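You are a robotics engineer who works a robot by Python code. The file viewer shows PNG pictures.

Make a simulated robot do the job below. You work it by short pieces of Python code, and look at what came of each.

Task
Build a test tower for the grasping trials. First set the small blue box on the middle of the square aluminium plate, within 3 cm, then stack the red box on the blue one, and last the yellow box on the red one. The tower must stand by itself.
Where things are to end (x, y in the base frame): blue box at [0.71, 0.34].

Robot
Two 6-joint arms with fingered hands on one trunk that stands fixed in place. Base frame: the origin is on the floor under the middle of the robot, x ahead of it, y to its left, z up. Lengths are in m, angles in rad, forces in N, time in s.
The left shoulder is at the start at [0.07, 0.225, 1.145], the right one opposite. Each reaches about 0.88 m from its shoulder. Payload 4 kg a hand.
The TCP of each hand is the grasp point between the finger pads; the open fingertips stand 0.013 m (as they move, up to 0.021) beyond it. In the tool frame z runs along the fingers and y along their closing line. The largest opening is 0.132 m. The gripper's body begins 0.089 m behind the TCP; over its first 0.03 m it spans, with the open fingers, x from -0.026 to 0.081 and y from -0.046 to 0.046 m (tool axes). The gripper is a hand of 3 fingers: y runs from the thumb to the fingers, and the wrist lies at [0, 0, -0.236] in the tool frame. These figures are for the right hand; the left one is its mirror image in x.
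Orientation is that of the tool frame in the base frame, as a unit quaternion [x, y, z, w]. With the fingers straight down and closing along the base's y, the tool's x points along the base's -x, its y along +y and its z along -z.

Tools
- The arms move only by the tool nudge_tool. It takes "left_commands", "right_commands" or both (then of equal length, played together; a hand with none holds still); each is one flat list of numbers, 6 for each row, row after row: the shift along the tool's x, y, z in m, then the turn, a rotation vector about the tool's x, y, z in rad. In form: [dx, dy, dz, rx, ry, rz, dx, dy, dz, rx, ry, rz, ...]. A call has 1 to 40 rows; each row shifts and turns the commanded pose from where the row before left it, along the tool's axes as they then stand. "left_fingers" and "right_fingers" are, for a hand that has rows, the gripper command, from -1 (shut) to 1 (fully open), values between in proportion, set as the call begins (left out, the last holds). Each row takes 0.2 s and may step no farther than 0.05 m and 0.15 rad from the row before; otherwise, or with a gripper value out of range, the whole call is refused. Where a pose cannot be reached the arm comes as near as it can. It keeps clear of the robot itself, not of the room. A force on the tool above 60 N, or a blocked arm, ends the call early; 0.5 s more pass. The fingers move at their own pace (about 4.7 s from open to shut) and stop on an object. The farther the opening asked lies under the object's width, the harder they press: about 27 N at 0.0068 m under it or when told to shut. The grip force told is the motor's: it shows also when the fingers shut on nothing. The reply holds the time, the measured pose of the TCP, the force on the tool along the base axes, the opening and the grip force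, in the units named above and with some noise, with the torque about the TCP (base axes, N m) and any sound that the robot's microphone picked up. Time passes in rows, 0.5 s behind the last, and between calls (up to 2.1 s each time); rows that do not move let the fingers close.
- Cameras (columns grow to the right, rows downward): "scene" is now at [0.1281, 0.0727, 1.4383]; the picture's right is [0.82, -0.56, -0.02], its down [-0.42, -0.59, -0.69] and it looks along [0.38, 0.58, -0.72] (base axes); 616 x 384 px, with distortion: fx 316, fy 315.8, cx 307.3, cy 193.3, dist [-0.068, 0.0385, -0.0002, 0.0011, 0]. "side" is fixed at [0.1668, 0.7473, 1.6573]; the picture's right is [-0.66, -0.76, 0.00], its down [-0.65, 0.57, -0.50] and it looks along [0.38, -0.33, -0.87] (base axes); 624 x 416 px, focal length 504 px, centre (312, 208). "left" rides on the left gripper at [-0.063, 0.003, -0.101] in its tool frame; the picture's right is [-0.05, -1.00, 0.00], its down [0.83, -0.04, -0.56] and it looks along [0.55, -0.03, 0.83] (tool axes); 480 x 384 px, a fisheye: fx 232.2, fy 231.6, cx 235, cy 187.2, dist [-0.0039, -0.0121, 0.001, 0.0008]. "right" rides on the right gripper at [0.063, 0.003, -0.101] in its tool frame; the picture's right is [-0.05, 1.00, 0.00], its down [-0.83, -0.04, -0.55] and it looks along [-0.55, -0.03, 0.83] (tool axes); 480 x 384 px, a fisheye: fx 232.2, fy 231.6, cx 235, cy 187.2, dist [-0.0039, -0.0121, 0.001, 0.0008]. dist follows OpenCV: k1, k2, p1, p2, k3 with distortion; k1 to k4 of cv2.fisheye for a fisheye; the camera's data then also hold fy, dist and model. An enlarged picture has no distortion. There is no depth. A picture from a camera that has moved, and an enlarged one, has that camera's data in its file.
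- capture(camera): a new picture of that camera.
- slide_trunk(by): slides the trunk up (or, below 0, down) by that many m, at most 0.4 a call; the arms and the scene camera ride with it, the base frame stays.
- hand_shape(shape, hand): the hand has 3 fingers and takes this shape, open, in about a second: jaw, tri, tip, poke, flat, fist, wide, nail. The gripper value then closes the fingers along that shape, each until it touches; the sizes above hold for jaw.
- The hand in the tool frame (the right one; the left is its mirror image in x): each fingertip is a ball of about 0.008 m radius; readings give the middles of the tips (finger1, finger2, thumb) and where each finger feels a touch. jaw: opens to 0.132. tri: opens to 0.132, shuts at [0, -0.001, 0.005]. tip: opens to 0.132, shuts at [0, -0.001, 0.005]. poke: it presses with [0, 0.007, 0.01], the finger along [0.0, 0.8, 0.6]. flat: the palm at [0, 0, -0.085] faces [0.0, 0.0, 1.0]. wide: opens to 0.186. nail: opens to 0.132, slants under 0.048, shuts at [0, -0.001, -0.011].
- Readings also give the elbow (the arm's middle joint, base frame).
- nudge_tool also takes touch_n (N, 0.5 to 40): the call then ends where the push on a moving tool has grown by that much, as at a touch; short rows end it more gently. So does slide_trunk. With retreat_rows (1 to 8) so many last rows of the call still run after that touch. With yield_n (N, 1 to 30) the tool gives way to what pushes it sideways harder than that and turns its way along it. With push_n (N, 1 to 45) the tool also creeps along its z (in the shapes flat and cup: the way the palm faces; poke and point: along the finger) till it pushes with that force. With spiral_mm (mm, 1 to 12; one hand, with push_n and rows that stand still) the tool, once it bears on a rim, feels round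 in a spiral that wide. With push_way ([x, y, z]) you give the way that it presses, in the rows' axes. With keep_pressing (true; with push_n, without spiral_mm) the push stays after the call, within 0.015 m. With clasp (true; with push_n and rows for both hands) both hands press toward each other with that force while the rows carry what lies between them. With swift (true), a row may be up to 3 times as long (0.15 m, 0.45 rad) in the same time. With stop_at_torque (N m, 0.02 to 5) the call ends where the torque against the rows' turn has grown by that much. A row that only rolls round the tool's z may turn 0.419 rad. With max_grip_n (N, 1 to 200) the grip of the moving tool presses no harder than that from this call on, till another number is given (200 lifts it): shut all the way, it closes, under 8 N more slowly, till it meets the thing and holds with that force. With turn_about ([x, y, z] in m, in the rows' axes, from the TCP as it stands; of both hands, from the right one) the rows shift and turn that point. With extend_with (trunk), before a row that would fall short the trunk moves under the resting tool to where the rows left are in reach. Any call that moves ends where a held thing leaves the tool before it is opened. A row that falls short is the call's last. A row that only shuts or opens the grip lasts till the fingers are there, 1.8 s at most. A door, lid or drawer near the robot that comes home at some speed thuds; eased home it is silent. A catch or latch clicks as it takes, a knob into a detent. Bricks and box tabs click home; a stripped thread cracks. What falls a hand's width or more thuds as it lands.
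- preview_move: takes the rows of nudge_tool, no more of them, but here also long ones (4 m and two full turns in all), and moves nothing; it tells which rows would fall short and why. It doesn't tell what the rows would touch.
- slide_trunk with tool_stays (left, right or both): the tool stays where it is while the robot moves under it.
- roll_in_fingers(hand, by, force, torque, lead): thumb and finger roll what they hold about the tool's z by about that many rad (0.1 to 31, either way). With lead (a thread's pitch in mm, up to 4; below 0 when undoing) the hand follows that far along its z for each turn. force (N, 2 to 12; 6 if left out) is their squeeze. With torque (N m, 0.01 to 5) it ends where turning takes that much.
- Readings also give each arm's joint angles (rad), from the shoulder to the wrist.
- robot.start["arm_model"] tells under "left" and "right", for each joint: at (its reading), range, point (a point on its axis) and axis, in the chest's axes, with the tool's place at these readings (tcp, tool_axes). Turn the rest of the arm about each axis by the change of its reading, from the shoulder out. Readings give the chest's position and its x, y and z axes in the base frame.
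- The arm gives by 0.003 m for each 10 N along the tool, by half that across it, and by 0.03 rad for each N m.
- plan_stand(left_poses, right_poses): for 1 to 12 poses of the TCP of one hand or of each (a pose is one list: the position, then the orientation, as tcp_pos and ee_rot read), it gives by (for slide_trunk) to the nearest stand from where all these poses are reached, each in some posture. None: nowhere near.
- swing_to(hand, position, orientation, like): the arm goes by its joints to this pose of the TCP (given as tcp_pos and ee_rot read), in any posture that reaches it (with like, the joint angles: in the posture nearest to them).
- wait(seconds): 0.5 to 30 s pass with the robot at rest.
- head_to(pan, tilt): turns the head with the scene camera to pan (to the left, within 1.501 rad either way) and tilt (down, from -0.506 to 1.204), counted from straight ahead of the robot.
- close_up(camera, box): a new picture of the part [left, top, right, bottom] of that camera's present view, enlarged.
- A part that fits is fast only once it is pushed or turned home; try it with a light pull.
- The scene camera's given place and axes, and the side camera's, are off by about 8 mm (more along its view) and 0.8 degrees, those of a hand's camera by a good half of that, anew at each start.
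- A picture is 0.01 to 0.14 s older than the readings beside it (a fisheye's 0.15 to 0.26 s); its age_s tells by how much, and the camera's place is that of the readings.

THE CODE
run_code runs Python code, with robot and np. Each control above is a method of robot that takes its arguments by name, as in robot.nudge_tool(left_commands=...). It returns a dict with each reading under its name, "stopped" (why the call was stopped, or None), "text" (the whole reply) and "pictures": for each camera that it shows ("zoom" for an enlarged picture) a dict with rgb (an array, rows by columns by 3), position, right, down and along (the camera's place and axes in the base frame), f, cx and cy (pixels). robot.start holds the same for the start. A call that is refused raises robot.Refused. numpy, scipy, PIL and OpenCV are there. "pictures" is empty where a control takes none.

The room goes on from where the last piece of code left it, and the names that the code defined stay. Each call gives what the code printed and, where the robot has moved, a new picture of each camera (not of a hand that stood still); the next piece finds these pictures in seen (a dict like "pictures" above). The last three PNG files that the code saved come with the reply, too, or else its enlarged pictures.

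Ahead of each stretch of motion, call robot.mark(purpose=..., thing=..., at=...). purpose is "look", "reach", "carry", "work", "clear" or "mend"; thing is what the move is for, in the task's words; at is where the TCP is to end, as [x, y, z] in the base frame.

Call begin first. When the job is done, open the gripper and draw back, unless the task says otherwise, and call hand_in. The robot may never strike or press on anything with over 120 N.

Request:
begin()

```text
The code runs in /workdir/runs/start0.
time: 0.0
left_tcp_pos: [0.6602, 0.225, 1.0133]
left_ee_rot: [-0.001, 1.0, 0.0, 0.0]
left_contact_force: [-0.5, -0.7, -0.3]
left_wrist_torque: [-0.04, 0.03, 0.0]
left_gripper_width: 0.1319
left_grip_force: 0.1
left_shape: jaw
left_fingertips: [[-0.0121, 0.0747, 0.0045], [0.012, 0.0737, 0.0046], [-0.0007, -0.0749, 0.0041]]
left_joint angles: [2.318, 0.0, 0.0, 1.1, 0.0, -1.199, 1.571]
left_elbow: [0.3255, 0.2258, 1.3431]
right_tcp_pos: [0.6591, -0.226, 0.939]
right_ee_rot: [0.0, 1.0, 0.0, -0.001]
right_contact_force: [-1.0, 1.0, 0.5]
right_wrist_torque: [0.02, 0.0, 0.03]
right_gripper_width: 0.1318
right_grip_force: 0.1
right_shape: jaw
right_fingertips: [[0.0123, 0.0737, 0.005], [-0.0124, 0.074, 0.0049], [-0.0002, -0.0749, 0.0041]]
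right_joint angles: [2.224, 0.0, 0.0, 1.162, 0.0, -1.044, -1.571]
right_elbow: [0.345, -0.2259, 1.3177]
trunk travel left (down, up): [-0.678, 0.162]
chest position: [0.0227, -0.0, 1.1447]
chest axes: [[0.9998, 0.0, -0.0193], [0.0, 1.0, 0.0], [0.0193, 0.0, 0.9998]]
head pan, tilt: [0.97, 0.798]
at 0 s; pictures: scene, right, left, side
```

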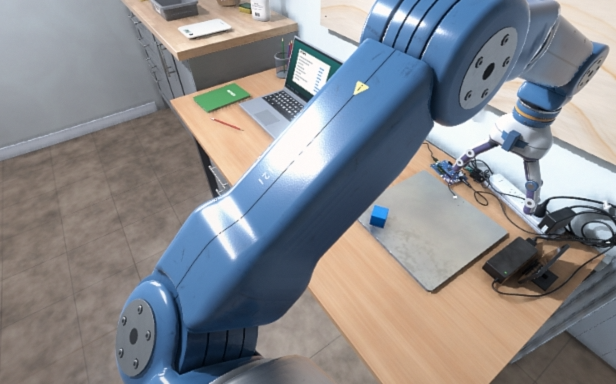

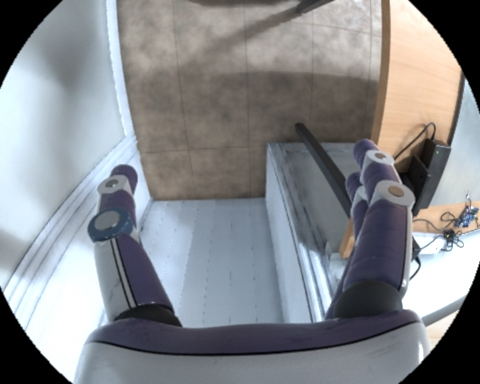

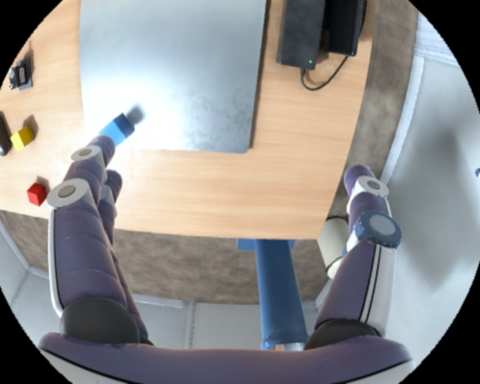

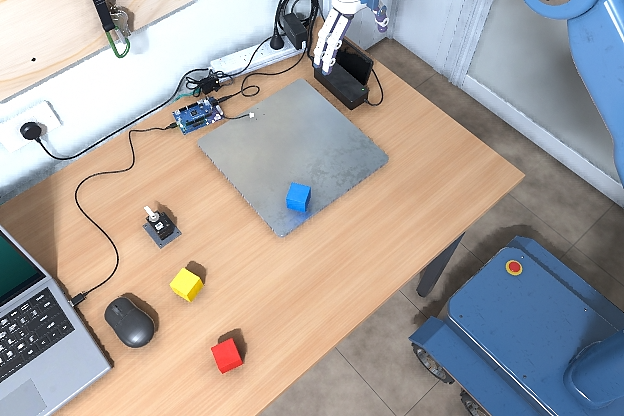

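```python
import pprint
from PIL import Image
for k,v in robot.start.items():
    if k not in ('pictures','text'): pprint.pprint((k,v))
for k,p in robot.start['pictures'].items():
    print(k,{a:b for a,b in p.items() if a!='rgb'})
z1=robot.close_up(camera='side',box=[180,65,405,250])
z2=robot.close_up(camera='side',box=[145,250,295,390])
z3=robot.close_up(camera='left',box=[0,70,160,230])
for z in (z1,z2,z3):
    print(z['text'],{a:b for a,b in z['pictures']['zoom'].items() if a!='rgb'},z['pictures']['zoom']['rgb'].shape)
```

```text
('stopped', None)
('time', 0.0)
('left_tcp_pos', [0.6602, 0.225, 1.0133])
('left_ee_rot', [-0.001, 1.0, 0.0, 0.0])
('left_contact_force', [-0.5, -0.7, -0.3])
('left_wrist_torque', [-0.04, 0.03, 0.0])
('left_gripper_width', 0.1319)
('left_grip_force', 0.1)
('left_shape', 'jaw')
('left_fingertips',
 [[-0.0121, 0.0747, 0.0045],
  [0.012, 0.0737, 0.0046],
  [-0.0007, -0.0749, 0.0041]])
('left_joint angles', [2.318, 0.0, 0.0, 1.1, 0.0, -1.199, 1.571])
('left_elbow', [0.3255, 0.2258, 1.3431])
('right_tcp_pos', [0.6591, -0.226, 0.939])
('right_ee_rot', [0.0, 1.0, 0.0, -0.001])
('right_contact_force', [-1.0, 1.0, 0.5])
('right_wrist_torque', [0.02, 0.0, 0.03])
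('right_gripper_width', 0.1318)
('right_grip_force', 0.1)
('right_shape', 'jaw')
('right_fingertips',
 [[0.0123, 0.0737, 0.005],
  [-0.0124, 0.074, 0.0049],
  [-0.0002, -0.0749, 0.0041]])
('right_joint angles', [2.224, 0.0, 0.0, 1.162, 0.0, -1.044, -1.571])
('right_elbow', [0.345, -0.2259, 1.3177])
('trunk travel left (down, up)', [-0.678, 0.162])
('chest position', [0.0227, -0.0, 1.1447])
('chest axes', [[0.9998, 0.0, -0.0193], [0.0, 1.0, 0.0], [0.0193, 0.0, 0.9998]])
('head pan, tilt', [0.97, 0.798])
('arm_model',
 {'left': {'at': [2.31797, 0.00035, 0.0, 1.10043, 0.0, -1.19991, 1.5701],
           'axis': [[0.0, -1.0, 0.0],
                    [-0.6936, 0.0, 0.7203],
                    [0.0, 0.0, 0.0],
                    [-0.0003, 1.0, -0.0003],
                    [-0.9448, -0.0002, 0.3277],
                    [0.0003, -1.0, 0.0003],
                    [-0.037, 0.0003, 0.9993]],
           'point': [[0.0479, 0.155, 0.0014],
                     [0.0479, 0.225, 0.0014],
                     [0.1176, 0.225, 0.0685],
                     [0.301, 0.2251, 0.2035],
                     [0.4068, 0.2251, 0.1985],
                     [0.6108, 0.2252, 0.1278],
                     [0.6128, 0.2252, 0.0728]],
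           'range': [[-1.15192, 2.96706],
                     [-0.40143, 2.56563],
                     [0.0, 0.0],
                     [0.03491, 2.51327],
                     [-2.86234, 2.86234],
                     [-2.00713, 2.00713],
                     [-3.00197, 3.00197]],
           'slides': [False, False, False, False, False, False, False],
           'tcp': [0.6195, 0.2251, -0.1084],
           'tool_axes': [[-0.9993, 0.0005, -0.037],
                         [0.0005, 1.0, -0.0003],
                         [0.037, -0.0003, -0.9993]]},
  'right': {'at': [2.22285, 0.0, 0.0, 1.16239, 0.0, -1.04318, -1.5708],
            'axis': [[0.0, -1.0, 0.0],
                     [0.6221, 0.0, -0.783],
                     [0.0, 0.0, 0.0],
                     [0.0, 1.0, 0.0],
                     [0.8819, 0.0, -0.4715],
                     [0.0, -1.0, 0.0],
                     [0.0365, 0.0, -0.9993]],
            'point': [[0.0479, -0.155, 0.0014],
                      [0.0479, -0.225, 0.0014],
                      [0.1237, -0.225, 0.0615],
                      [0.3191, -0.225, 0.1785],
                      [0.4228, -0.225, 0.1571],
                      [0.6132, -0.225, 0.0553],
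                      [0.6152, -0.225, 0.0003]],
            'range': [[-1.15192, 2.96706],
                      [-0.40143, 2.56563],
                      [0.0, 0.0],
                      [0.03491, 2.51327],
                      [-2.86234, 2.86234],
                      [-2.00713, 2.00713],
                      [-3.00197, 3.00197]],
            'slides': [False, False, False, False, False, False, False],
            'tcp': [0.6218, -0.225, -0.1809],
            'tool_axes': [[-0.9993, 0.0, -0.0365],
                          [0.0, 1.0, 0.0],
                          [0.0365, 0.0, -0.9993]]}})
scene {'position': array([0.1281, 0.0727, 1.4383]), 'right': array([ 0.825 , -0.5648, -0.0159]), 'down': array([-0.4174, -0.5902, -0.691 ]), 'along': array([ 0.3809,  0.5767, -0.7227]), 'f': 316.0, 'cx': 307.3, 'cy': 193.3, 'fy': 315.8, 'dist': array([-0.068 ,  0.0385, -0.0002,  0.0011,  0.    ]), 'model': 'radial', 'age_s': 0.114}
right {'position': array([ 0.5969, -0.2231,  1.0393]), 'right': array([0.052 , 0.9986, 0.    ]), 'down': array([ 0.8319, -0.0433,  0.5534]), 'along': array([ 0.5526, -0.0288, -0.833 ]), 'f': 232.2, 'cx': 235.0, 'cy': 187.2, 'fy': 231.6, 'dist': array([-0.0039, -0.0121,  0.001 ,  0.0008]), 'model': 'fisheye', 'age_s': 0.225}
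left {'position': array([0.7231, 0.2284, 1.1119]), 'right': array([ 5.170e-02, -9.987e-01, -5.000e-04]), 'down': array([-0.83  , -0.0433,  0.5561]), 'along': array([-0.5553, -0.0284, -0.8311]), 'f': 232.2, 'cx': 235.0, 'cy': 187.2, 'fy': 231.6, 'dist': array([-0.0039, -0.0121,  0.001 ,  0.0008]), 'model': 'fisheye', 'age_s': 0.233}
side {'position': array([0.1668, 0.7473, 1.6573]), 'right': array([-0.6551, -0.7556,  0.    ]), 'down': array([-0.6537,  0.5668, -0.5014]), 'along': array([ 0.3788, -0.3284, -0.8652]), 'f': 504.2, 'cx': 312.0, 'cy': 208.0, 'age_s': 0.122}
2.25 times; it has an f, cx and cy of its own {'position': array([0.1668, 0.7473, 1.6573]), 'right': array([-0.6551, -0.7556,  0.    ]), 'down': array([-0.6537,  0.5668, -0.5014]), 'along': array([ 0.3788, -0.3284, -0.8652]), 'f': 1133.7, 'cx': 355.8, 'cy': 321.6, 'age_s': 0.122} (416, 624, 3)
2.97 times; it has an f, cx and cy of its own {'position': array([0.1668, 0.7473, 1.6573]), 'right': array([-0.6551, -0.7556,  0.    ]), 'down': array([-0.6537,  0.5668, -0.5014]), 'along': array([ 0.3788, -0.3284, -0.8652]), 'f': 1498.1, 'cx': 585.4, 'cy': -124.8, 'age_s': 0.122} (416, 624, 3)
0.84 times; it has an f, cx and cy of its own {'position': array([0.7231, 0.2284, 1.1119]), 'right': array([ 5.170e-02, -9.987e-01, -5.000e-04]), 'down': array([-0.83  , -0.0433,  0.5561]), 'along': array([-0.5553, -0.0284, -0.8311]), 'f': 195.5, 'cx': 419.2, 'cy': 419.2, 'age_s': 0.233} (480, 480, 3)
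at 0 s; pictures: 002_zoom.png, 003_zoom.png, 004_zoom.png
```

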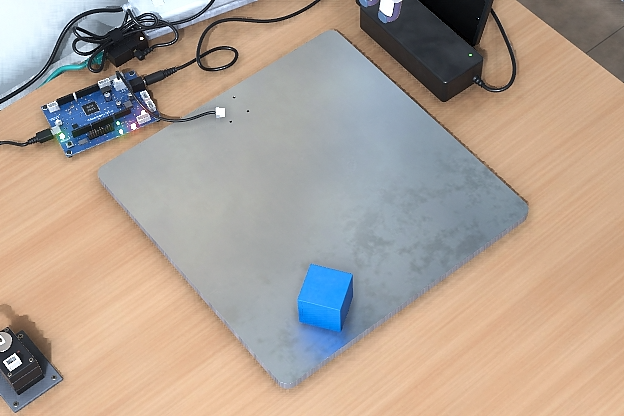

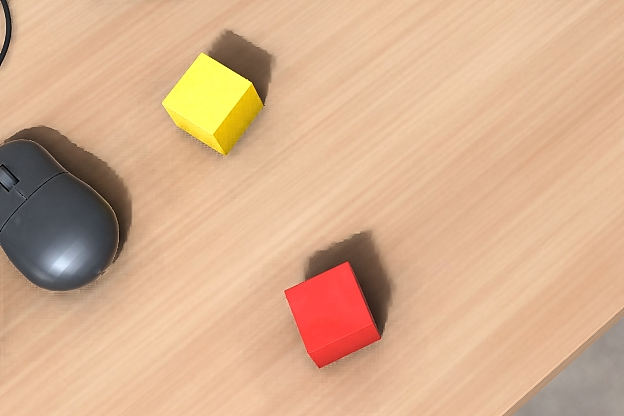

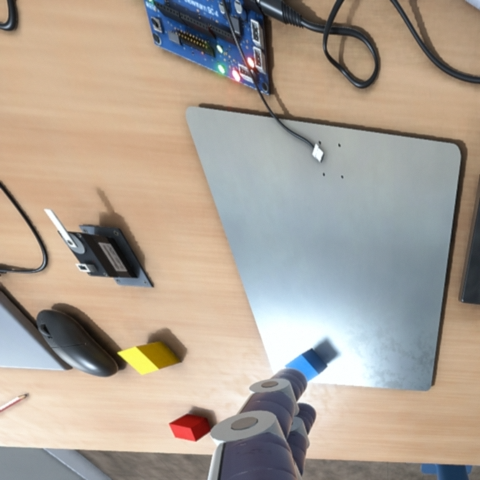

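```python
def zoom(cam,box,name=None):
    z=robot.close_up(camera=cam,box=box)['pictures']['zoom']
    print(cam,box,{a:b for a,b in z.items() if a in('f','cx','cy')},z['rgb'].shape)
    if name: Image.fromarray(z['rgb']).save(name)
    return z
zb=zoom('side',[258,168,338,228],'zb.png')
zy=zoom('side',[147,255,227,315],'zy.png')
zr=zoom('side',[187,325,267,385],'zr.png')
```

```text
side [258, 168, 338, 228] {'f': 3495.5, 'cx': 409.1, 'cy': 277.3} (416, 624, 3)
side [147, 255, 227, 315] {'f': 3495.5, 'cx': 1178.7, 'cy': -325.9} (416, 624, 3)
side [187, 325, 267, 385] {'f': 3495.5, 'cx': 901.3, 'cy': -811.2} (416, 624, 3)
at 0 s; pictures: zb.png, zy.png, zr.png
```

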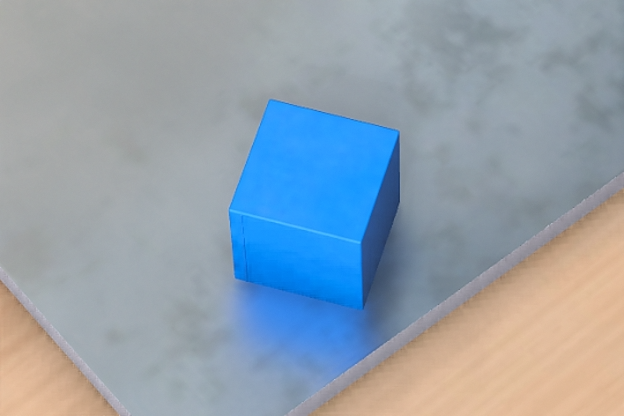

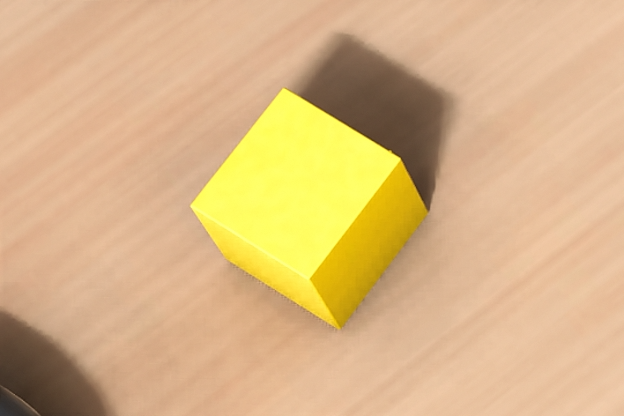

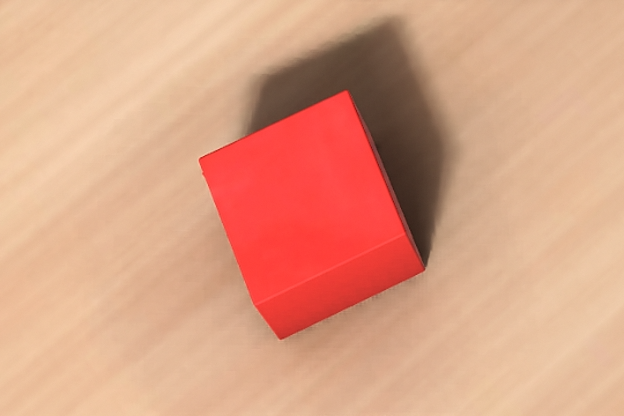

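```python
sb=zoom('scene',[345,185,415,245],'sb.png')
sp=zoom('scene',[340,155,530,305],'sp.png')
pl=robot.capture(camera='left')['pictures']['left']
Image.fromarray(pl['rgb']).resize((1440,1152),Image.LANCZOS).save('pl.png')
```

```text
scene [345, 185, 415, 245] {'f': 2010.3, 'cx': -157.4, 'cy': 53.1} (385, 616, 3)
scene [340, 155, 530, 305] {'f': 789.7, 'cx': -18.6, 'cy': 97.8} (385, 616, 3)
at 0 s; pictures: sb.png, sp.png, pl.png
```

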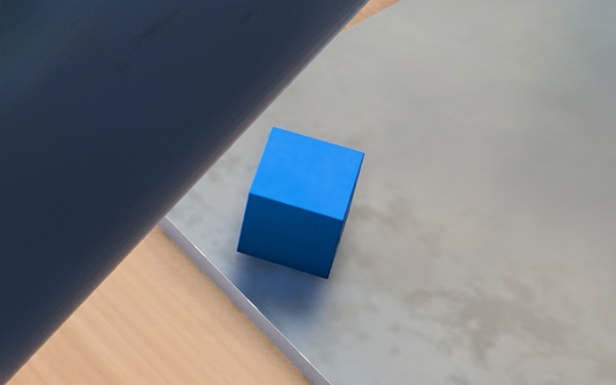

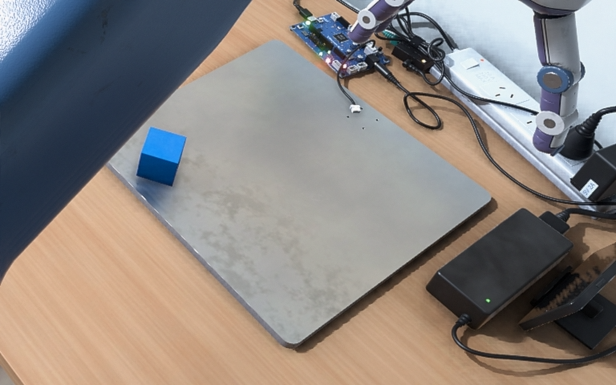

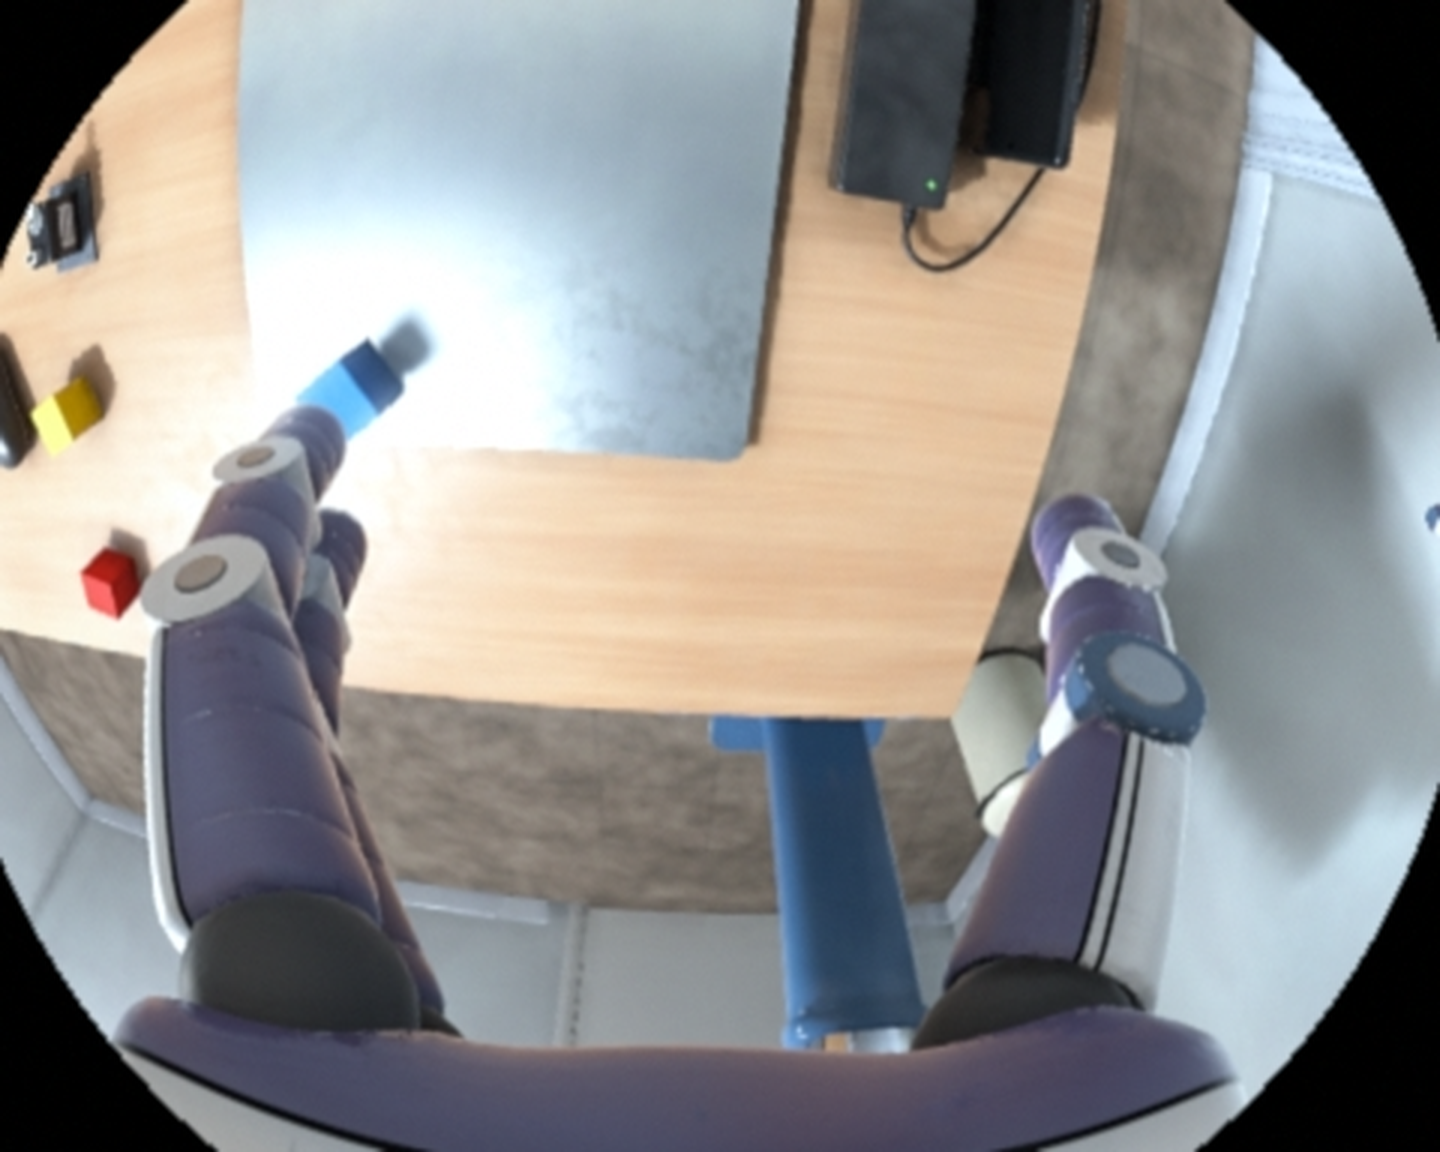

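```python
lb=zoom('left',[95,105,145,155],'lb.png')
ly=zoom('left',[5,120,41,156],'ly.png')
lr=zoom('left',[19,176,55,212],'lr.png')
for z in (lb,ly,lr): print({a:b for a,b in z.items() if a!='rgb'})
```

```text
left [95, 105, 145, 155] {'f': 1505.6, 'cx': 1098.9, 'cy': 674.8} (480, 480, 3)
left [5, 120, 41, 156] {'f': 891.5, 'cx': 1489.2, 'cy': 539.3} (480, 480, 3)
left [19, 176, 55, 212] {'f': 1223.2, 'cx': 1691.0, 'cy': 186.1} (480, 480, 3)
{'position': array([0.7231, 0.2284, 1.1119]), 'right': array([ 5.170e-02, -9.987e-01, -5.000e-04]), 'down': array([-0.83  , -0.0433,  0.5561]), 'along': array([-0.5553, -0.0284, -0.8311]), 'f': 1505.6, 'cx': 1098.9, 'cy': 674.8, 'age_s': 0.233}
{'position': array([0.7231, 0.2284, 1.1119]), 'right': array([ 5.170e-02, -9.987e-01, -5.000e-04]), 'down': array([-0.83  , -0.0433,  0.5561]), 'along': array([-0.5553, -0.0284, -0.8311]), 'f': 891.5, 'cx': 1489.2, 'cy': 539.3, 'age_s': 0.233}
{'position': array([0.7231, 0.2284, 1.1119]), 'right': array([ 5.170e-02, -9.987e-01, -5.000e-04]), 'down': array([-0.83  , -0.0433,  0.5561]), 'along': array([-0.5553, -0.0284, -0.8311]), 'f': 1223.2, 'cx': 1691.0, 'cy': 186.1, 'age_s': 0.233}
at 0 s; pictures: lb.png, ly.png, lr.png
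```

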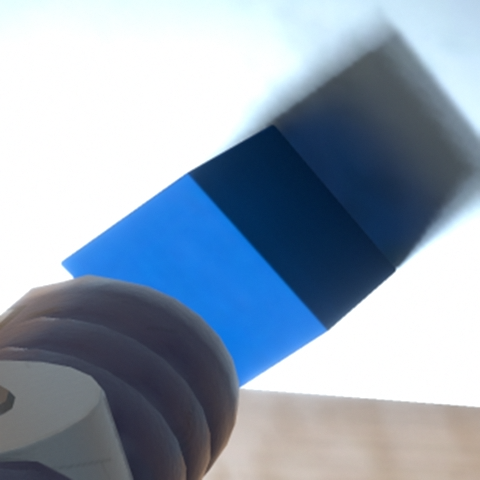

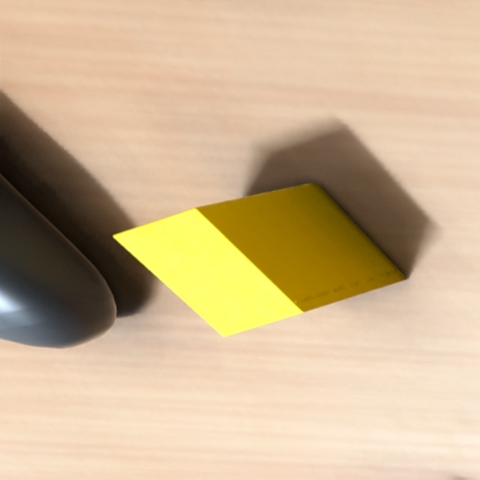

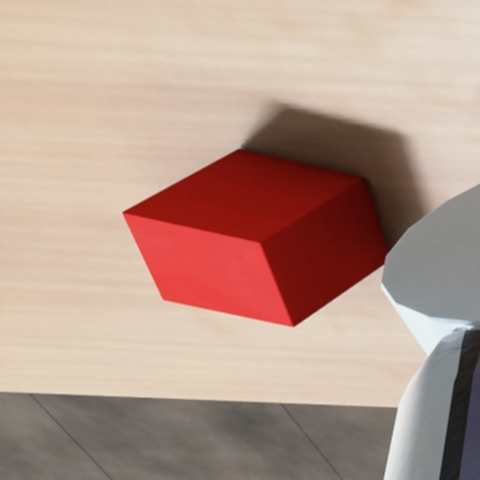

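```python
from scipy.spatial.transform import Rotation as Rot
from scipy.optimize import least_squares
import cv2
def camR(c): 
    M=np.stack([c['right'],c['down'],c['along']],1); U,_,V=np.linalg.svd(M); return U@V
def ray(c,uv,d=None):
    R=camR(c); p=np.array(c['position'],float)
    if d is not None: p=p+R@d[:3]; R=R@Rot.from_rotvec(d[3:]).as_matrix()
    v=R@np.array([(uv[0]-c['cx'])/c['f'],(uv[1]-c['cy'])/c['f'],1]); return p,v/np.linalg.norm(v)
def onz(c,uv,z,d=None):
    p,v=ray(c,uv,d); return p+v*(z-p[2])/v[2]
def proj(c,P,d=None):
    R=camR(c); p=np.array(c['position'],float)
    if d is not None: p=p+R@d[:3]; R=R@Rot.from_rotvec(d[3:]).as_matrix()
    q=(np.atleast_2d(P)-p)@R
    return np.stack([c['f']*q[:,0]/q[:,2]+c['cx'],c['f']*q[:,1]/q[:,2]+c['cy']],1)
def tri(obs):
    A=np.zeros((3,3));b=np.zeros(3)
    for c,uv in obs:
        p,v=ray(c,uv);M=np.eye(3)-np.outer(v,v);A+=M;b+=M@p
    X=np.linalg.solve(A,b)
    return X,[float(np.round(np.linalg.norm(np.cross(X-ray(c,uv)[0],ray(c,uv)[1])),4)) for c,uv in obs]
np.set_printoptions(precision=4,suppress=True,linewidth=150)
Z1=z1['pictures']['zoom'];Z3=z3['pictures']['zoom']
print('plug',tri([(Z1,(220,112)),(sp,(355,108)),(Z3,(318,152))]))
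print('corner near right',tri([(Z1,(529,207)),(sp,(292,347)),(Z3,(431,390))]))
print('corner far left',tri([(Z1,(96,173)),(sp,(278,38)),(Z3,(184,106))]))
print('corner far right',tri([(Z1,(333,27)),(sp,(495,199)),(Z3,(462,143))]))
for n,c,pts in [('b side',zb,[(270,99),(399,131),(360,242),(229,209)]),('b scene',sb,[(273,127),(364,153),(345,220),(249,193)]),('b left',lb,[(62,263),(189,174),(328,329)]),
  ('y side',zy,[(284,88),(401,158),(311,279),(191,206)]),('y left',ly,[(112,236),(196,208),(303,312),(224,337)]),
  ('r side',zr,[(199,159),(348,90),(407,233),(255,305)]),('r left',lr,[(123,213),(260,241),(294,326),(163,300)])]:
    print(n,np.array([onz(c,p,0.78)[:2] for p in pts]).tolist())
```

```text
plug (array([0.8425, 0.3503, 0.7546]), [0.0033, 0.0049, 0.0045])
corner near right (array([0.5499, 0.1936, 0.7483]), [0.0048, 0.0038, 0.0033])
corner far left (array([0.8681, 0.4886, 0.7488]), [0.0034, 0.0033, 0.0049])
corner far right (array([0.8595, 0.1841, 0.7495]), [0.0047, 0.0051, 0.005])
b side [[0.6246943257433044, 0.4053456741352242], [0.5908635152640446, 0.3836215952730362], [0.5692960751206999, 0.4173083196753495], [0.6030308537085152, 0.4390342107330005]]
b scene [[0.603055019948978, 0.4529546580594158], [0.624660722311659, 0.41941540278648126], [0.5919438486605674, 0.3972646620513503], [0.5692188991647587, 0.4311580704709624]]
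b left [[0.6001963455849347, 0.455062944749684], [0.6216353731013261, 0.42103093884659526], [0.5876494893373937, 0.3990611458841994]]
y side [[0.6119026553036377, 0.6828449116697015], [0.574250946938285, 0.6704532232491163], [0.5615122480118189, 0.7078626040457183], [0.5995783280251967, 0.720563423353345]]
y left [[0.608219772083867, 0.7261685079110116], [0.6200625575405453, 0.6880844369086374], [0.5822605196465904, 0.6760871193099822], [0.5702922462229509, 0.713687452042079]]
r side [[0.4541717371186777, 0.7304310144318302], [0.44378202207542006, 0.6919817008100245], [0.4055121718287491, 0.7021186024949244], [0.41595987773314314, 0.7406747859514882]]
r left [[0.4635404736108431, 0.7357522328391815], [0.4540167434869912, 0.697244849952481], [0.4161280006028866, 0.70754425519727], [0.42592419680261967, 0.7462789507591183]]
at 0 s; pictures: none, as the robot has not moved
```

```python
def corners(b):
    x,y,z0,yaw,a,bb,h=b
    c,s=np.cos(yaw),np.sin(yaw);out=[]
    for zz in (z0+h,z0):
        for sx,sy in ((1,1),(1,-1),(-1,-1),(-1,1)):
            out.append([x+c*sx*a/2-s*sy*bb/2,y+s*sx*a/2+c*sy*bb/2,zz])
    return np.array(out)
# corner order: top 0(++),1(+-),2(--),3(-+); bottom 4..7
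OBS=[('side',zb,'b',{1:(270,99),2:(399,131),3:(360,242),0:(229,209),4:(235,278),7:(363,310),6:(400,201)}),
('scene',sb,'b',{0:(273,127),1:(364,153),2:(345,220),3:(249,193),7:(237,251),6:(329,279)}),
('left',lb,'b',{0:(62,263),1:(189,174),2:(328,329),5:(274,124),6:(396,268)}),
('side',zy,'y',{1:(284,88),2:(401,158),3:(311,279),0:(191,206),7:(339,329),6:(428,211),4:(225,258)}),
('left',ly,'y',{0:(112,236),1:(196,208),2:(303,312),3:(224,337),5:(316,182),6:(408,278)}),
('side',zr,'r',{0:(199,159),1:(348,90),2:(407,233),3:(255,305),7:(280,339),6:(425,269)}),
('left',lr,'r',{0:(123,213),1:(260,241),2:(294,326),3:(163,300),4:(241,149),5:(363,177)})]
PTS=[('plug',[('side',Z1,(220,112)),('scene',sp,(355,108)),('left',Z3,(318,152))]),
('nr',[('side',Z1,(529,207)),('scene',sp,(292,347)),('left',Z3,(431,390))]),
('fl',[('side',Z1,(96,173)),('scene',sp,(278,38)),('left',Z3,(184,106))]),
('fr',[('side',Z1,(333,27)),('scene',sp,(495,199)),('left',Z3,(462,143))]),
('h1',[('side',Z1,(248,111)),('scene',sp,(362,127)),('left',Z3,(342,177))]),
('h2',[('side',Z1,(231,121.5)),('scene',sp,(348,117)),('left',Z3,(324,174.5))])]
def unpack(x):
    D={'side':x[0:6],'scene':x[6:12],'left':x[12:18]}
    zt,zp=x[18],x[19]
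    B={}
    for i,(k,z) in enumerate((('b',zp),('y',zt),('r',zt))):
        q=x[20+6*i:26+6*i];B[k]=np.array([q[0],q[1],z,q[2],q[3],q[4],q[5]])
    P=x[38:].reshape(-1,3)
    return D,B,P
def res(x):
    D,B,P=unpack(x);r=[]
    for k,s in (('side',1),('scene',1),('left',.55)):
        r+=list(D[k]/(s*np.array([.004,.004,.007,.008,.008,.008])))
    for cam,c,k,o in OBS:
        C=corners(B[k])
        for i,uv in o.items(): r+=list((proj(c,C[i],D[cam])[0]-uv)/1.5)
    for (n,o),X in zip(PTS,P):
        for cam,c,uv in o: r+=list((proj(c,X,D[cam])[0]-uv)/(1.0 if n[0] in 'hp' else 2.5))
        if n!='plug': r.append((X[2]-B['b'][2])/.0005)
    return np.array(r)
x0=np.r_[np.zeros(18),.74,.748,.597,.425,.57,.04,.04,.04,.59,.70,.32,.04,.04,.04,.44,.72,-.26,.04,.04,.04,np.concatenate([tri([(c,uv) for _,c,uv in o])[0] for n,o in PTS])]
sol=least_squares(res,x0,x_scale=.01);D,B,P=unpack(sol.x)
print(sol.cost,len(sol.fun));print(D);print(B);print(P)
sd=np.sqrt(np.diag(np.linalg.inv(sol.jac.T@sol.jac)));print(sd[18:38])
print('plate centre',(P[1]+P[2])/2)
```

```text
14.571525738455641 145
{'side': array([-0.0043, -0.0011,  0.0025, -0.004 , -0.0001,  0.0025]), 'scene': array([-0.0016, -0.0004, -0.002 , -0.0007,  0.0036, -0.0008]), 'left': array([ 0.0009,  0.0006,  0.0018, -0.0045,  0.0046, -0.0042])}
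{'b': array([0.5933, 0.4197, 0.7478, 0.5728, 0.0395, 0.0396, 0.0398]), 'y': array([0.5893, 0.6996, 0.7381, 0.3141, 0.0398, 0.0398, 0.0396]), 'r': array([ 0.4325,  0.7208,  0.7381, -0.2623,  0.0395,  0.0396,  0.0395])}
[[0.8437 0.3512 0.7509]
 [0.5497 0.194  0.7478]
 [0.8676 0.4896 0.7478]
 [0.8604 0.1842 0.7478]
 [0.8273 0.3277 0.748 ]
 [0.8281 0.3487 0.7478]]
[0.0041 0.0038 0.0023 0.0023 0.0053 0.0003 0.0003 0.0005 0.0027 0.0033 0.0058 0.0003 0.0004 0.0004 0.0028 0.0034 0.0057 0.0004 0.0003 0.0005]
plate centre [0.7086 0.3418 0.7478]
at 0 s; pictures: none, as the robot has not moved
```

```python
AM=robot.start['arm_model']['left']
CH_p=np.array(robot.start['chest position']);CH_R=np.array(robot.start['chest axes']).T
def fk(q,chp=CH_p,chR=CH_R):
    T=np.eye(4);pts=[]
    for i in range(7):
        a=np.array(AM['axis'][i]);p=np.array(AM['point'][i])
        pts.append(chp+chR@(T[:3,:3]@p+T[:3,3]))
        if np.linalg.norm(a)<.5: continue
        R=Rot.from_rotvec(a/np.linalg.norm(a)*(q[i]-AM['at'][i])).as_matrix()
        M=np.eye(4);M[:3,:3]=R;M[:3,3]=p-R@p;T=T@M
    return chp+chR@(T[:3,:3]@np.array(AM['tcp'])+T[:3,3]),chR@T[:3,:3]@np.array(AM['tool_axes']).T,np.array(pts)
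print(fk(np.array(AM['at'])))
def ori(yaw,tilt):
    return Rot.from_euler('z',yaw)*Rot.from_euler('y',-tilt)*Rot.from_quat([0,1,0,0])
print(ori(0,.4).as_matrix())
for n,p in [('mouse',[(118,235),(100,195),(60,165),(35,142),(100,275)])]:
    print(n,np.array([onz(z2['pictures']['zoom'],u,.75,D['side']) for u in p]))
def rel(p0,R0,p1,R1):
    return list(R0.inv().apply(np.array(p1)-p0))+list((R0.inv()*R1).as_rotvec())
p0=np.array(robot.start['left_tcp_pos']);R0=Rot.from_quat(robot.start['left_ee_rot'])
for n,p,yaw in [('blue',[.593,.42,.768],.573),('place',[.71,.34,.768],0),('place hi',[.71,.34,.92],0),('red',[.4325,.7208,.758],1.309),('red2',[.4325,.7208,.758],-.262),('yellow',[.589,.70,.758],.314)]:
    for t in (0,.3,.45,.6,.7):
        r=robot.preview_move(left_commands=[float(v) for v in rel(p0,R0,p,ori(yaw,t))])
        w=np.array(p)+ori(yaw,t).apply([0,0,-.236])
        print(n,t,round(np.linalg.norm(w-[.07,.225,1.145]),3),r['text'][:300].replace('\n',' '))
```

```text
(array([0.64  , 0.2251, 1.0244]), array([[-0.9998,  0.0005,  0.0177],
       [ 0.0005,  1.    , -0.0003],
       [-0.0177, -0.0003, -0.9998]]), array([[0.0706, 0.155 , 1.1452],
       [0.0706, 0.225 , 1.1452],
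       [0.1416, 0.225 , 1.2109],
       [0.3276, 0.2251, 1.3424],
       [0.4332, 0.2251, 1.3353],
       [0.6358, 0.2252, 1.2607],
       [0.6368, 0.2252, 1.2057]]))
[[-0.9211  0.      0.3894]
 [ 0.      1.      0.    ]
 [-0.3894  0.     -0.9211]]
mouse [[0.5608 0.7914 0.75  ]
 [0.5897 0.7863 0.75  ]
 [0.6229 0.7949 0.75  ]
 [0.6464 0.7989 0.75  ]
 [0.547  0.8129 0.75  ]]
blue 0 0.576 every row is in reach left fingertips at the last pose, as now bent (base frame): [[0.563, 0.489, 0.762], [0.543, 0.476, 0.762], [0.633, 0.357, 0.763]]
blue 0.3 0.513 every row is in reach left fingertips at the last pose, as now bent (base frame): [[0.564, 0.489, 0.765], [0.544, 0.477, 0.758], [0.634, 0.358, 0.763]]
blue 0.45 0.487 left hand would fall short: row 1 (row 1: joint 6 at its end (1 is at the shoulder); short by 0.029 m and 0.07 rad; another posture of the arm reaches the last pose; with extend_with the robot looks for a place from which the rows are in reach) left fingertips at the last pose, as now bent (base fra
blue 0.6 0.466 left hand would fall short: row 1 (row 1: joint 6 at its end (1 is at the shoulder); short by 0.081 m and 0.227 rad; another posture of the arm reaches the last pose; with extend_with the robot looks for a place from which the rows are in reach) left fingertips at the last pose, as now bent (base fr
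blue 0.7 0.456 left hand would fall short: row 1 (row 1: joint 6 at its end (1 is at the shoulder); short by 0.104 m and 0.314 rad; another posture of the arm reaches the last pose; with extend_with the robot looks for a place from which the rows are in reach) left fingertips at the last pose, as now bent (base fr
place 0 0.665 left hand would fall short: row 1 (row 1: the arm is stretched; short by 0.047 m and 0.0 rad; no clear posture reaches the last pose from here; it does with the tool turned by [0.367, -0.367, 0.0] rad about the base axes; with extend_with the robot looks for a place from which the rows are in reach)
place 0.3 0.601 every row is in reach left fingertips at the last pose, as now bent (base frame): [[0.723, 0.414, 0.766], [0.7, 0.414, 0.759], [0.71, 0.265, 0.764]]
place 0.45 0.574 every row is in reach left fingertips at the last pose, as now bent (base frame): [[0.723, 0.414, 0.768], [0.701, 0.414, 0.758], [0.711, 0.265, 0.764]]
place 0.6 0.551 every row is in reach left fingertips at the last pose, as now bent (base frame): [[0.722, 0.414, 0.77], [0.703, 0.414, 0.756], [0.711, 0.265, 0.764]]
place 0.7 0.538 left hand would fall short: row 1 (row 1: the arm can't take that pose from this posture; short by 0.052 m and 0.14 rad; another posture of the arm reaches the last pose; with extend_with the robot looks for a place from which the rows are in reach) left fingertips at the last pose, as now bent (bas
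place hi 0 0.65 left hand would fall short: row 1 (row 1: the arm is stretched; short by 0.011 m and 0.0 rad; no clear posture reaches the last pose from here; it does with the tool turned by [0.0, -0.262, 0.0] rad about the base axes; with extend_with the robot looks for a place from which the rows are in reach) l
place hi 0.3 0.582 every row is in reach left fingertips at the last pose, as now bent (base frame): [[0.722, 0.414, 0.918], [0.699, 0.414, 0.911], [0.71, 0.265, 0.916]]
place hi 0.45 0.55 every row is in reach left fingertips at the last pose, as now bent (base frame): [[0.722, 0.414, 0.92], [0.7, 0.414, 0.91], [0.71, 0.265, 0.916]]
place hi 0.6 0.521 every row is in reach left fingertips at the last pose, as now bent (base frame): [[0.722, 0.414, 0.922], [0.702, 0.414, 0.908], [0.711, 0.265, 0.916]]
place hi 0.7 0.503 every row is in reach left fingertips at the last pose, as now bent (base frame): [[0.721, 0.414, 0.923], [0.703, 0.414, 0.908], [0.711, 0.265, 0.916]]
red 0 0.632 every row is in reach left fingertips at the last pose, as now bent (base frame): [[0.365, 0.752, 0.751], [0.358, 0.729, 0.751], [0.505, 0.702, 0.752]]
red 0.3 0.573 every row is in reach left fingertips at the last pose, as now bent (base frame): [[0.365, 0.753, 0.755], [0.359, 0.731, 0.748], [0.506, 0.703, 0.753]]
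red 0.45 0.548 every row is in reach left fingertips at the last pose, as now bent (base frame): [[0.365, 0.753, 0.757], [0.359, 0.732, 0.746], [0.506, 0.704, 0.753]]
red 0.6 0.528 left hand would fall short: row 1 (row 1: joint 6 at its end (1 is at the shoulder); short by 0.195 m and 0.471 rad; another posture of the arm reaches the last pose; with extend_with the robot looks for a place from which the rows are in reach) left fingertips at the last pose, as now bent (base fr
red 0.7 0.518 left hand would fall short: row 1 (row 1: joint 6 at its end (1 is at the shoulder); short by 0.24 m and 0.593 rad; another posture of the arm reaches the last pose; with extend_with the robot looks for a place from which the rows are in reach) left fingertips at the last pose, as now bent (base fra
red2 0 0.632 every row is in reach left fingertips at the last pose, as now bent (base frame): [[0.464, 0.79, 0.751], [0.441, 0.796, 0.751], [0.413, 0.649, 0.752]]
red2 0.3 0.614 every row is in reach left fingertips at the last pose, as now bent (base frame): [[0.465, 0.79, 0.755], [0.443, 0.795, 0.748], [0.414, 0.649, 0.752]]
red2 0.45 0.61 every row is in reach left fingertips at the last pose, as now bent (base frame): [[0.465, 0.789, 0.757], [0.444, 0.795, 0.746], [0.415, 0.649, 0.753]]
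red2 0.6 0.611 left hand would fall short: row 1 (row 1: the arm can't take that pose from this posture; short by 0.162 m and 0.175 rad; another posture of the arm reaches the last pose; with extend_with the robot looks for a place from which the rows are in reach) left fingertips at the last pose, as now bent (ba
red2 0.7 0.613 left hand would fall short: row 1 (row 1: the arm can't take that pose from this posture; short by 0.203 m and 0.244 rad; another posture of the arm reaches the last pose; with extend_with the robot looks for a place from which the rows are in reach) left fingertips at the last pose, as now bent (ba
yellow 0 0.72 left hand would fall short: row 1 (row 1: the arm is stretched; short by 0.149 m and 0.087 rad; no clear posture reaches the last pose from here; with extend_with the robot looks for a place from which the rows are in reach) left fingertips at the last pose, as now bent (base frame): [[0.578, 0.774,
yellow 0.3 0.661 left hand would fall short: row 1 (row 1: the arm is stretched; short by 0.036 m and 0.035 rad; the last pose is in reach with the trunk moved by -0.1 m; with extend_with the robot looks for a place from which the rows are in reach) left fingertips at the last pose, as now bent (base frame): [[0.579
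yellow 0.45 0.636 every row is in reach left fingertips at the last pose, as now bent (base frame): [[0.579, 0.775, 0.757], [0.559, 0.768, 0.747], [0.614, 0.629, 0.753]]
yellow 0.6 0.616 every row is in reach left fingertips at the last pose, as now bent (base frame): [[0.579, 0.775, 0.759], [0.56, 0.768, 0.746], [0.615, 0.629, 0.754]]
yellow 0.7 0.605 every row is in reach left fingertips at the last pose, as now bent (base frame): [[0.579, 0.774, 0.761], [0.561, 0.769, 0.745], [0.615, 0.63, 0.754]]
at 0 s; pictures: scene, side
```

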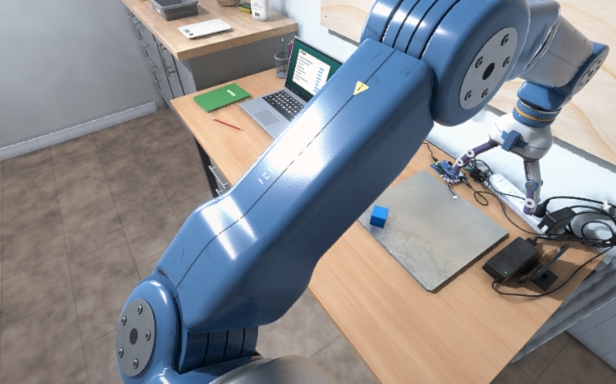

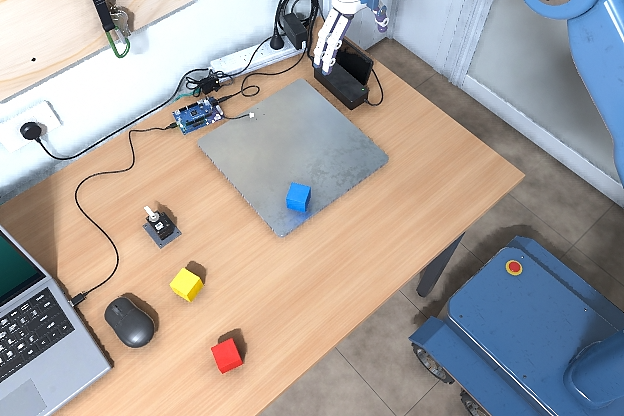

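```python
Rc=Rot.from_euler('y',.0177).as_matrix()
CP=Rc@CH_p;CR=Rc@CH_R
print(fk(np.array(AM['at']),CP,CR)[0])
tips=p0+R0.apply(np.array(robot.start['left_fingertips']))
print(proj(sp,tips,D['scene']),proj(Z1,tips,D['side']))
idx=[0,1,3,4,5,6]
def ik(p,R,q0=None,dz=0,cp=None,cr=None):
    q0=np.array(AM['at']) if q0 is None else np.array(q0)
    cp=CP if cp is None else cp; cr=CR if cr is None else cr
    def f(x):
        q=q0.copy();q[idx]=x;pp,RR,_=fk(q,cp+[0,0,dz],cr)
        return np.r_[pp-p,.3*(Rot.from_matrix(RR)*R.inv()).as_rotvec(),1e-4*(x-q0[idx])]
    s=least_squares(f,q0[idx]);q=q0.copy();q[idx]=s.x;return q,np.linalg.norm(s.fun[:6])
from scipy.spatial.transform import Slerp
def ikpath(p,R,dz=0):
    q=np.array(AM['at']);sl=Slerp([0,1],Rot.concatenate([R0,R]))
    for s in np.linspace(0,1,8): q,e=ik(p0+(np.array(p)-p0)*s,sl(s),q,dz,CH_p,CH_R)
    return q,e
for n,p,yaw,ts in [('blue',[.593,.42,.768],.573,(.2,.25,.3)),('place',[.71,.34,.768],0,(.2,.25,.3)),('place',[.71,.34,.768],.3,(.2,.25,.3)),('place2',[.71,.34,.808],0.,(.2,.25,.3)),('place3',[.71,.34,.848],0.,(.5,.6)),('place3',[.71,.34,.848],.3,(.5,.6)),('red',[.4325,.7208,.758],1.309,(.2,.25,.3)),('red2',[.4325,.7208,.758],-.262,(.2,.25,.3)),('yellow',[.589,.70,.758],.314,(.45,.5,.55,.6))]:
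    for t in ts:
        q,e=ikpath(p,ori(yaw,t));print(n,yaw,t,q[idx].round(2),round(e,4), ikpath(p,ori(yaw,t),-.1)[0][idx].round(2))
```

```text
[0.658  0.2251 1.0129]
[[377.3643  20.1128]
 [359.6974  32.1392]
 [547.5736 138.141 ]] [[369.5716  -9.1303]
 [390.9333   7.0729]
 [513.7622 -87.8795]]
blue 0.573 0.2 [ 2.01  0.42  1.38 -0.5  -0.44  2.18] 0.0 [ 2.26  0.46  1.48 -0.59 -0.61  2.22]
blue 0.573 0.25 [ 2.02  0.43  1.43 -0.65 -0.37  2.32] 0.0 [ 2.28  0.46  1.53 -0.69 -0.55  2.32]
blue 0.573 0.3 [ 2.04  0.43  1.48 -0.84 -0.32  2.51] 0.0 [ 2.3   0.47  1.58 -0.83 -0.49  2.44]
place 0 0.2 [ 1.69  0.2   0.71  0.02 -0.78  1.36] 0.0 [ 1.94  0.21  0.87 -0.05 -0.86  1.39]
place 0 0.25 [ 1.74  0.21  0.82  0.03 -0.67  1.34] 0.0 [ 1.98  0.22  0.97 -0.05 -0.76  1.39]
place 0 0.3 [ 1.77  0.21  0.92  0.04 -0.56  1.32] 0.0 [ 2.01  0.23  1.05 -0.05 -0.66  1.39]
place 0.3 0.2 [ 1.69  0.17  0.72 -0.07 -0.78  1.74] 0.0 [ 1.94  0.19  0.88 -0.12 -0.86  1.76]
place 0.3 0.25 [ 1.74  0.18  0.83 -0.1  -0.66  1.76] 0.0 [ 1.98  0.19  0.97 -0.15 -0.75  1.79]
place 0.3 0.3 [ 1.78  0.18  0.92 -0.14 -0.56  1.8 ] 0.0 [ 2.01  0.19  1.06 -0.19 -0.66  1.82]
place2 0.0 0.2 [ 1.8   0.21  0.8  -0.01 -0.8   1.37] 0.0 [ 2.01  0.21  0.89 -0.06 -0.92  1.4 ]
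place2 0.0 0.25 [ 1.84  0.21  0.9  -0.01 -0.69  1.36] 0.0 [ 2.06  0.22  0.99 -0.07 -0.82  1.4 ]
place2 0.0 0.3 [ 1.88  0.22  0.99 -0.   -0.59  1.35] 0.0 [ 2.09  0.23  1.07 -0.08 -0.72  1.4 ]
place3 0.0 0.5 [ 2.06  0.27  1.3   0.01 -0.26  1.3 ] 0.0 [ 2.27  0.27  1.34 -0.13 -0.43  1.42]
place3 0.0 0.6 [ 2.08  0.29  1.4   0.26 -0.09  1.03] 0.0 [ 2.31  0.3   1.45 -0.16 -0.26  1.43]
place3 0.3 0.5 [ 2.06  0.19  1.31 -0.53 -0.28  2.16] 0.0 [ 2.27  0.19  1.35 -0.43 -0.44  2.04]
place3 0.3 0.6 [ 2.08  0.19  1.4  -1.17 -0.16  2.79] 0.0 [ 2.3   0.2   1.46 -0.72 -0.3   2.32]
red 1.309 0.2 [ 1.97  1.05  0.99 -0.65 -0.69  2.33] 0.0 [ 2.45  1.19  1.13 -1.11 -0.97  2.51]
red 1.309 0.25 [ 2.02  1.07  1.07 -0.82 -0.64  2.46] 0.0 [ 2.51  1.23  1.2  -1.26 -0.96  2.61]
red 1.309 0.3 [ 2.06  1.08  1.13 -0.99 -0.6   2.61] 0.0 [ 2.57  1.27  1.26 -1.41 -0.97  2.7 ]
red2 -0.262 0.2 [ 1.79  1.08  0.74 -0.   -0.89  0.24] 0.0 [ 2.35  1.22  0.91 -0.62 -1.04  0.54]
red2 -0.262 0.25 [ 1.82  1.1   0.77  0.03 -0.87  0.19] 0.0 [ 2.42  1.27  0.94 -0.67 -1.02  0.53]
red2 -0.262 0.3 [ 1.84  1.13  0.79  0.07 -0.84  0.14] 0.0 [ 2.5   1.33  0.96 -0.72 -1.01  0.53]
yellow 0.314 0.45 [ 1.52  0.8   0.49  0.39 -0.68  0.83] 0.0 [ 1.96  0.89  0.77 -0.09 -0.67  1.04]
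yellow 0.314 0.5 [ 1.59  0.82  0.61  0.42 -0.57  0.75] 0.0 [ 2.02  0.92  0.86 -0.12 -0.58  1.03]
yellow 0.314 0.55 [ 1.64  0.85  0.7   0.49 -0.48  0.64] 0.0 [ 2.07  0.95  0.93 -0.14 -0.5   1.01]
yellow 0.314 0.6 [ 1.67  0.86  0.78  0.61 -0.41  0.49] 0.0 [ 2.11  0.98  0.99 -0.16 -0.42  0.99]
at 0 s; pictures: none, as the robot has not moved
```

```python
from scipy.interpolate import BPoly
ST={'r':robot.start,'p':p0.copy(),'R':ori(0,0)}
def meas(r=None):
    r=r or ST['r'];return np.array(r['left_tcp_pos']),Rot.from_quat(r['left_ee_rot'])
def plan(p1,R1,ctrl=(),vmax=.04,wmax=.1,n=None,rot=(0,1),start=None):
    pa,Ra=start or (ST['p'],ST['R'])
    C=np.array([pa,*ctrl,p1],float);bz=BPoly(C[:,None,:],[0,1])
    u=np.linspace(0,1,400);Pp=bz(u);s=np.r_[0,np.cumsum(np.linalg.norm(np.diff(Pp,axis=0),axis=1))]
    ang=(Ra.inv()*R1).magnitude()
    n=n or int(np.ceil(1.5*max(s[-1]/vmax,ang/wmax/(rot[1]-rot[0]),1)))
    t=np.arange(1,n+1)/n;e=3*t*t-2*t**3
    sl=Slerp([0,1],Rot.concatenate([Ra,R1]))
    return [(bz(np.interp(k*s[-1],s,u)),sl(float(np.clip((k-rot[0])/(rot[1]-rot[0]),0,1)))) for k in e]
def rows(poses):
    p,R=ST['p'],ST['R'];out=[]
    for q,S in poses: out+=rel(p,R,q,S);p,R=np.array(q),S
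    return [float(v) for v in out]
def show(r):
    print('\n'.join(l for l in r['text'].split('\n') if not l.startswith('right_')));print('stopped:',r['stopped'])
def go(poses,**kw):
    r=robot.nudge_tool(left_commands=rows(poses),**kw);ST['r']=r
    if r['stopped']: ST['p'],ST['R']=meas(r)
    else: ST['p'],ST['R']=np.array(poses[-1][0]),poses[-1][1]
    show(r);pm,Rm=meas(r);print('err',pm-poses[-1][0],(Rm*poses[-1][1].inv()).as_rotvec());return r
def gv(w): return float(2*w/.132-1)
def chk(poses):
    q=np.array(ST['r']['left_joint angles'])
    for p,R in poses:
        q,e=ik(p,R,q);print(np.round(p,3),q[idx].round(2),round(e,4))
    t=robot.preview_move(left_commands=rows(poses))['text'];print(t);return 'every row is in reach' in t
Rb=ori(.573,.25)
gb=np.array([.5933,.4197,.770])-Rb.apply([0,0,.010])
pre=gb+[0,0,.065]
ps=plan(pre,Rb,ctrl=[pre+[0,0,.09]])
if chk(ps):
    robot.mark(purpose='reach',thing='small blue box',at=gb.round(4).tolist())
    r=go(ps,left_fingers=gv(.075))
```

```text
[0.658 0.231 1.011] [ 2.32  0.01  1.11 -0.01 -1.19  1.58] 0.0
[0.653 0.246 1.004] [ 2.35  0.04  1.18 -0.04 -1.13  1.61] 0.0
[0.644 0.269 0.994] [ 2.38  0.09  1.27 -0.09 -1.05  1.65] 0.0
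[0.634 0.298 0.98 ] [ 2.4   0.16  1.36 -0.17 -0.95  1.72] 0.0
[0.623 0.328 0.962] [ 2.42  0.24  1.44 -0.27 -0.86  1.81] 0.0
[0.613 0.358 0.942] [ 2.43  0.33  1.51 -0.39 -0.77  1.93] 0.0
[0.603 0.384 0.918] [ 2.42  0.41  1.57 -0.53 -0.69  2.06] 0.0
[0.596 0.404 0.893] [ 2.39  0.47  1.6  -0.66 -0.61  2.2 ] 0.0
[0.592 0.415 0.869] [ 2.35  0.5   1.61 -0.76 -0.55  2.32] 0.0
[0.591 0.418 0.851] [ 2.32  0.5   1.62 -0.82 -0.5   2.41] 0.0
[0.591 0.418 0.845] [ 2.3   0.5   1.62 -0.84 -0.48  2.45] 0.0
every row is in reach
left fingertips at the last pose, as now bent (base frame): [[0.561, 0.488, 0.842], [0.541, 0.475, 0.836], [0.632, 0.356, 0.84]]
time: 3.3
left_tcp_pos: [0.5904, 0.418, 0.8441]
left_ee_rot: [-0.279, 0.953, 0.034, 0.116]
left_contact_force: [0.4, 0.7, 0.2]
left_wrist_torque: [0.0, 0.03, -0.01]
left_gripper_width: 0.0744
left_grip_force: 0.1
left_shape: jaw
left_fingertips: [[-0.0125, 0.0449, 0.0046], [0.0125, 0.0456, 0.005], [-0.0001, -0.0458, 0.0032]]
left_joint angles: [2.309, 0.508, 0.0, 1.627, -0.838, -0.489, 2.435]
left_elbow: [0.2982, 0.3789, 1.3118]
left joints allow a turn about the tool's z of: [5.236, -0.524]
trunk travel left (down, up): [-0.678, 0.162]
chest position: [0.0219, -0.0007, 1.1449]
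chest axes: [[0.9998, 0.0, -0.0191], [0.0, 1.0, 0.0], [0.0191, 0.0, 0.9998]]
head pan, tilt: [0.97, 0.798]
stopped: None
err [-0.0008 -0.0004 -0.0006] [-0.0041  0.0065 -0.0034]
at 3 s; pictures: scene, left, side
```

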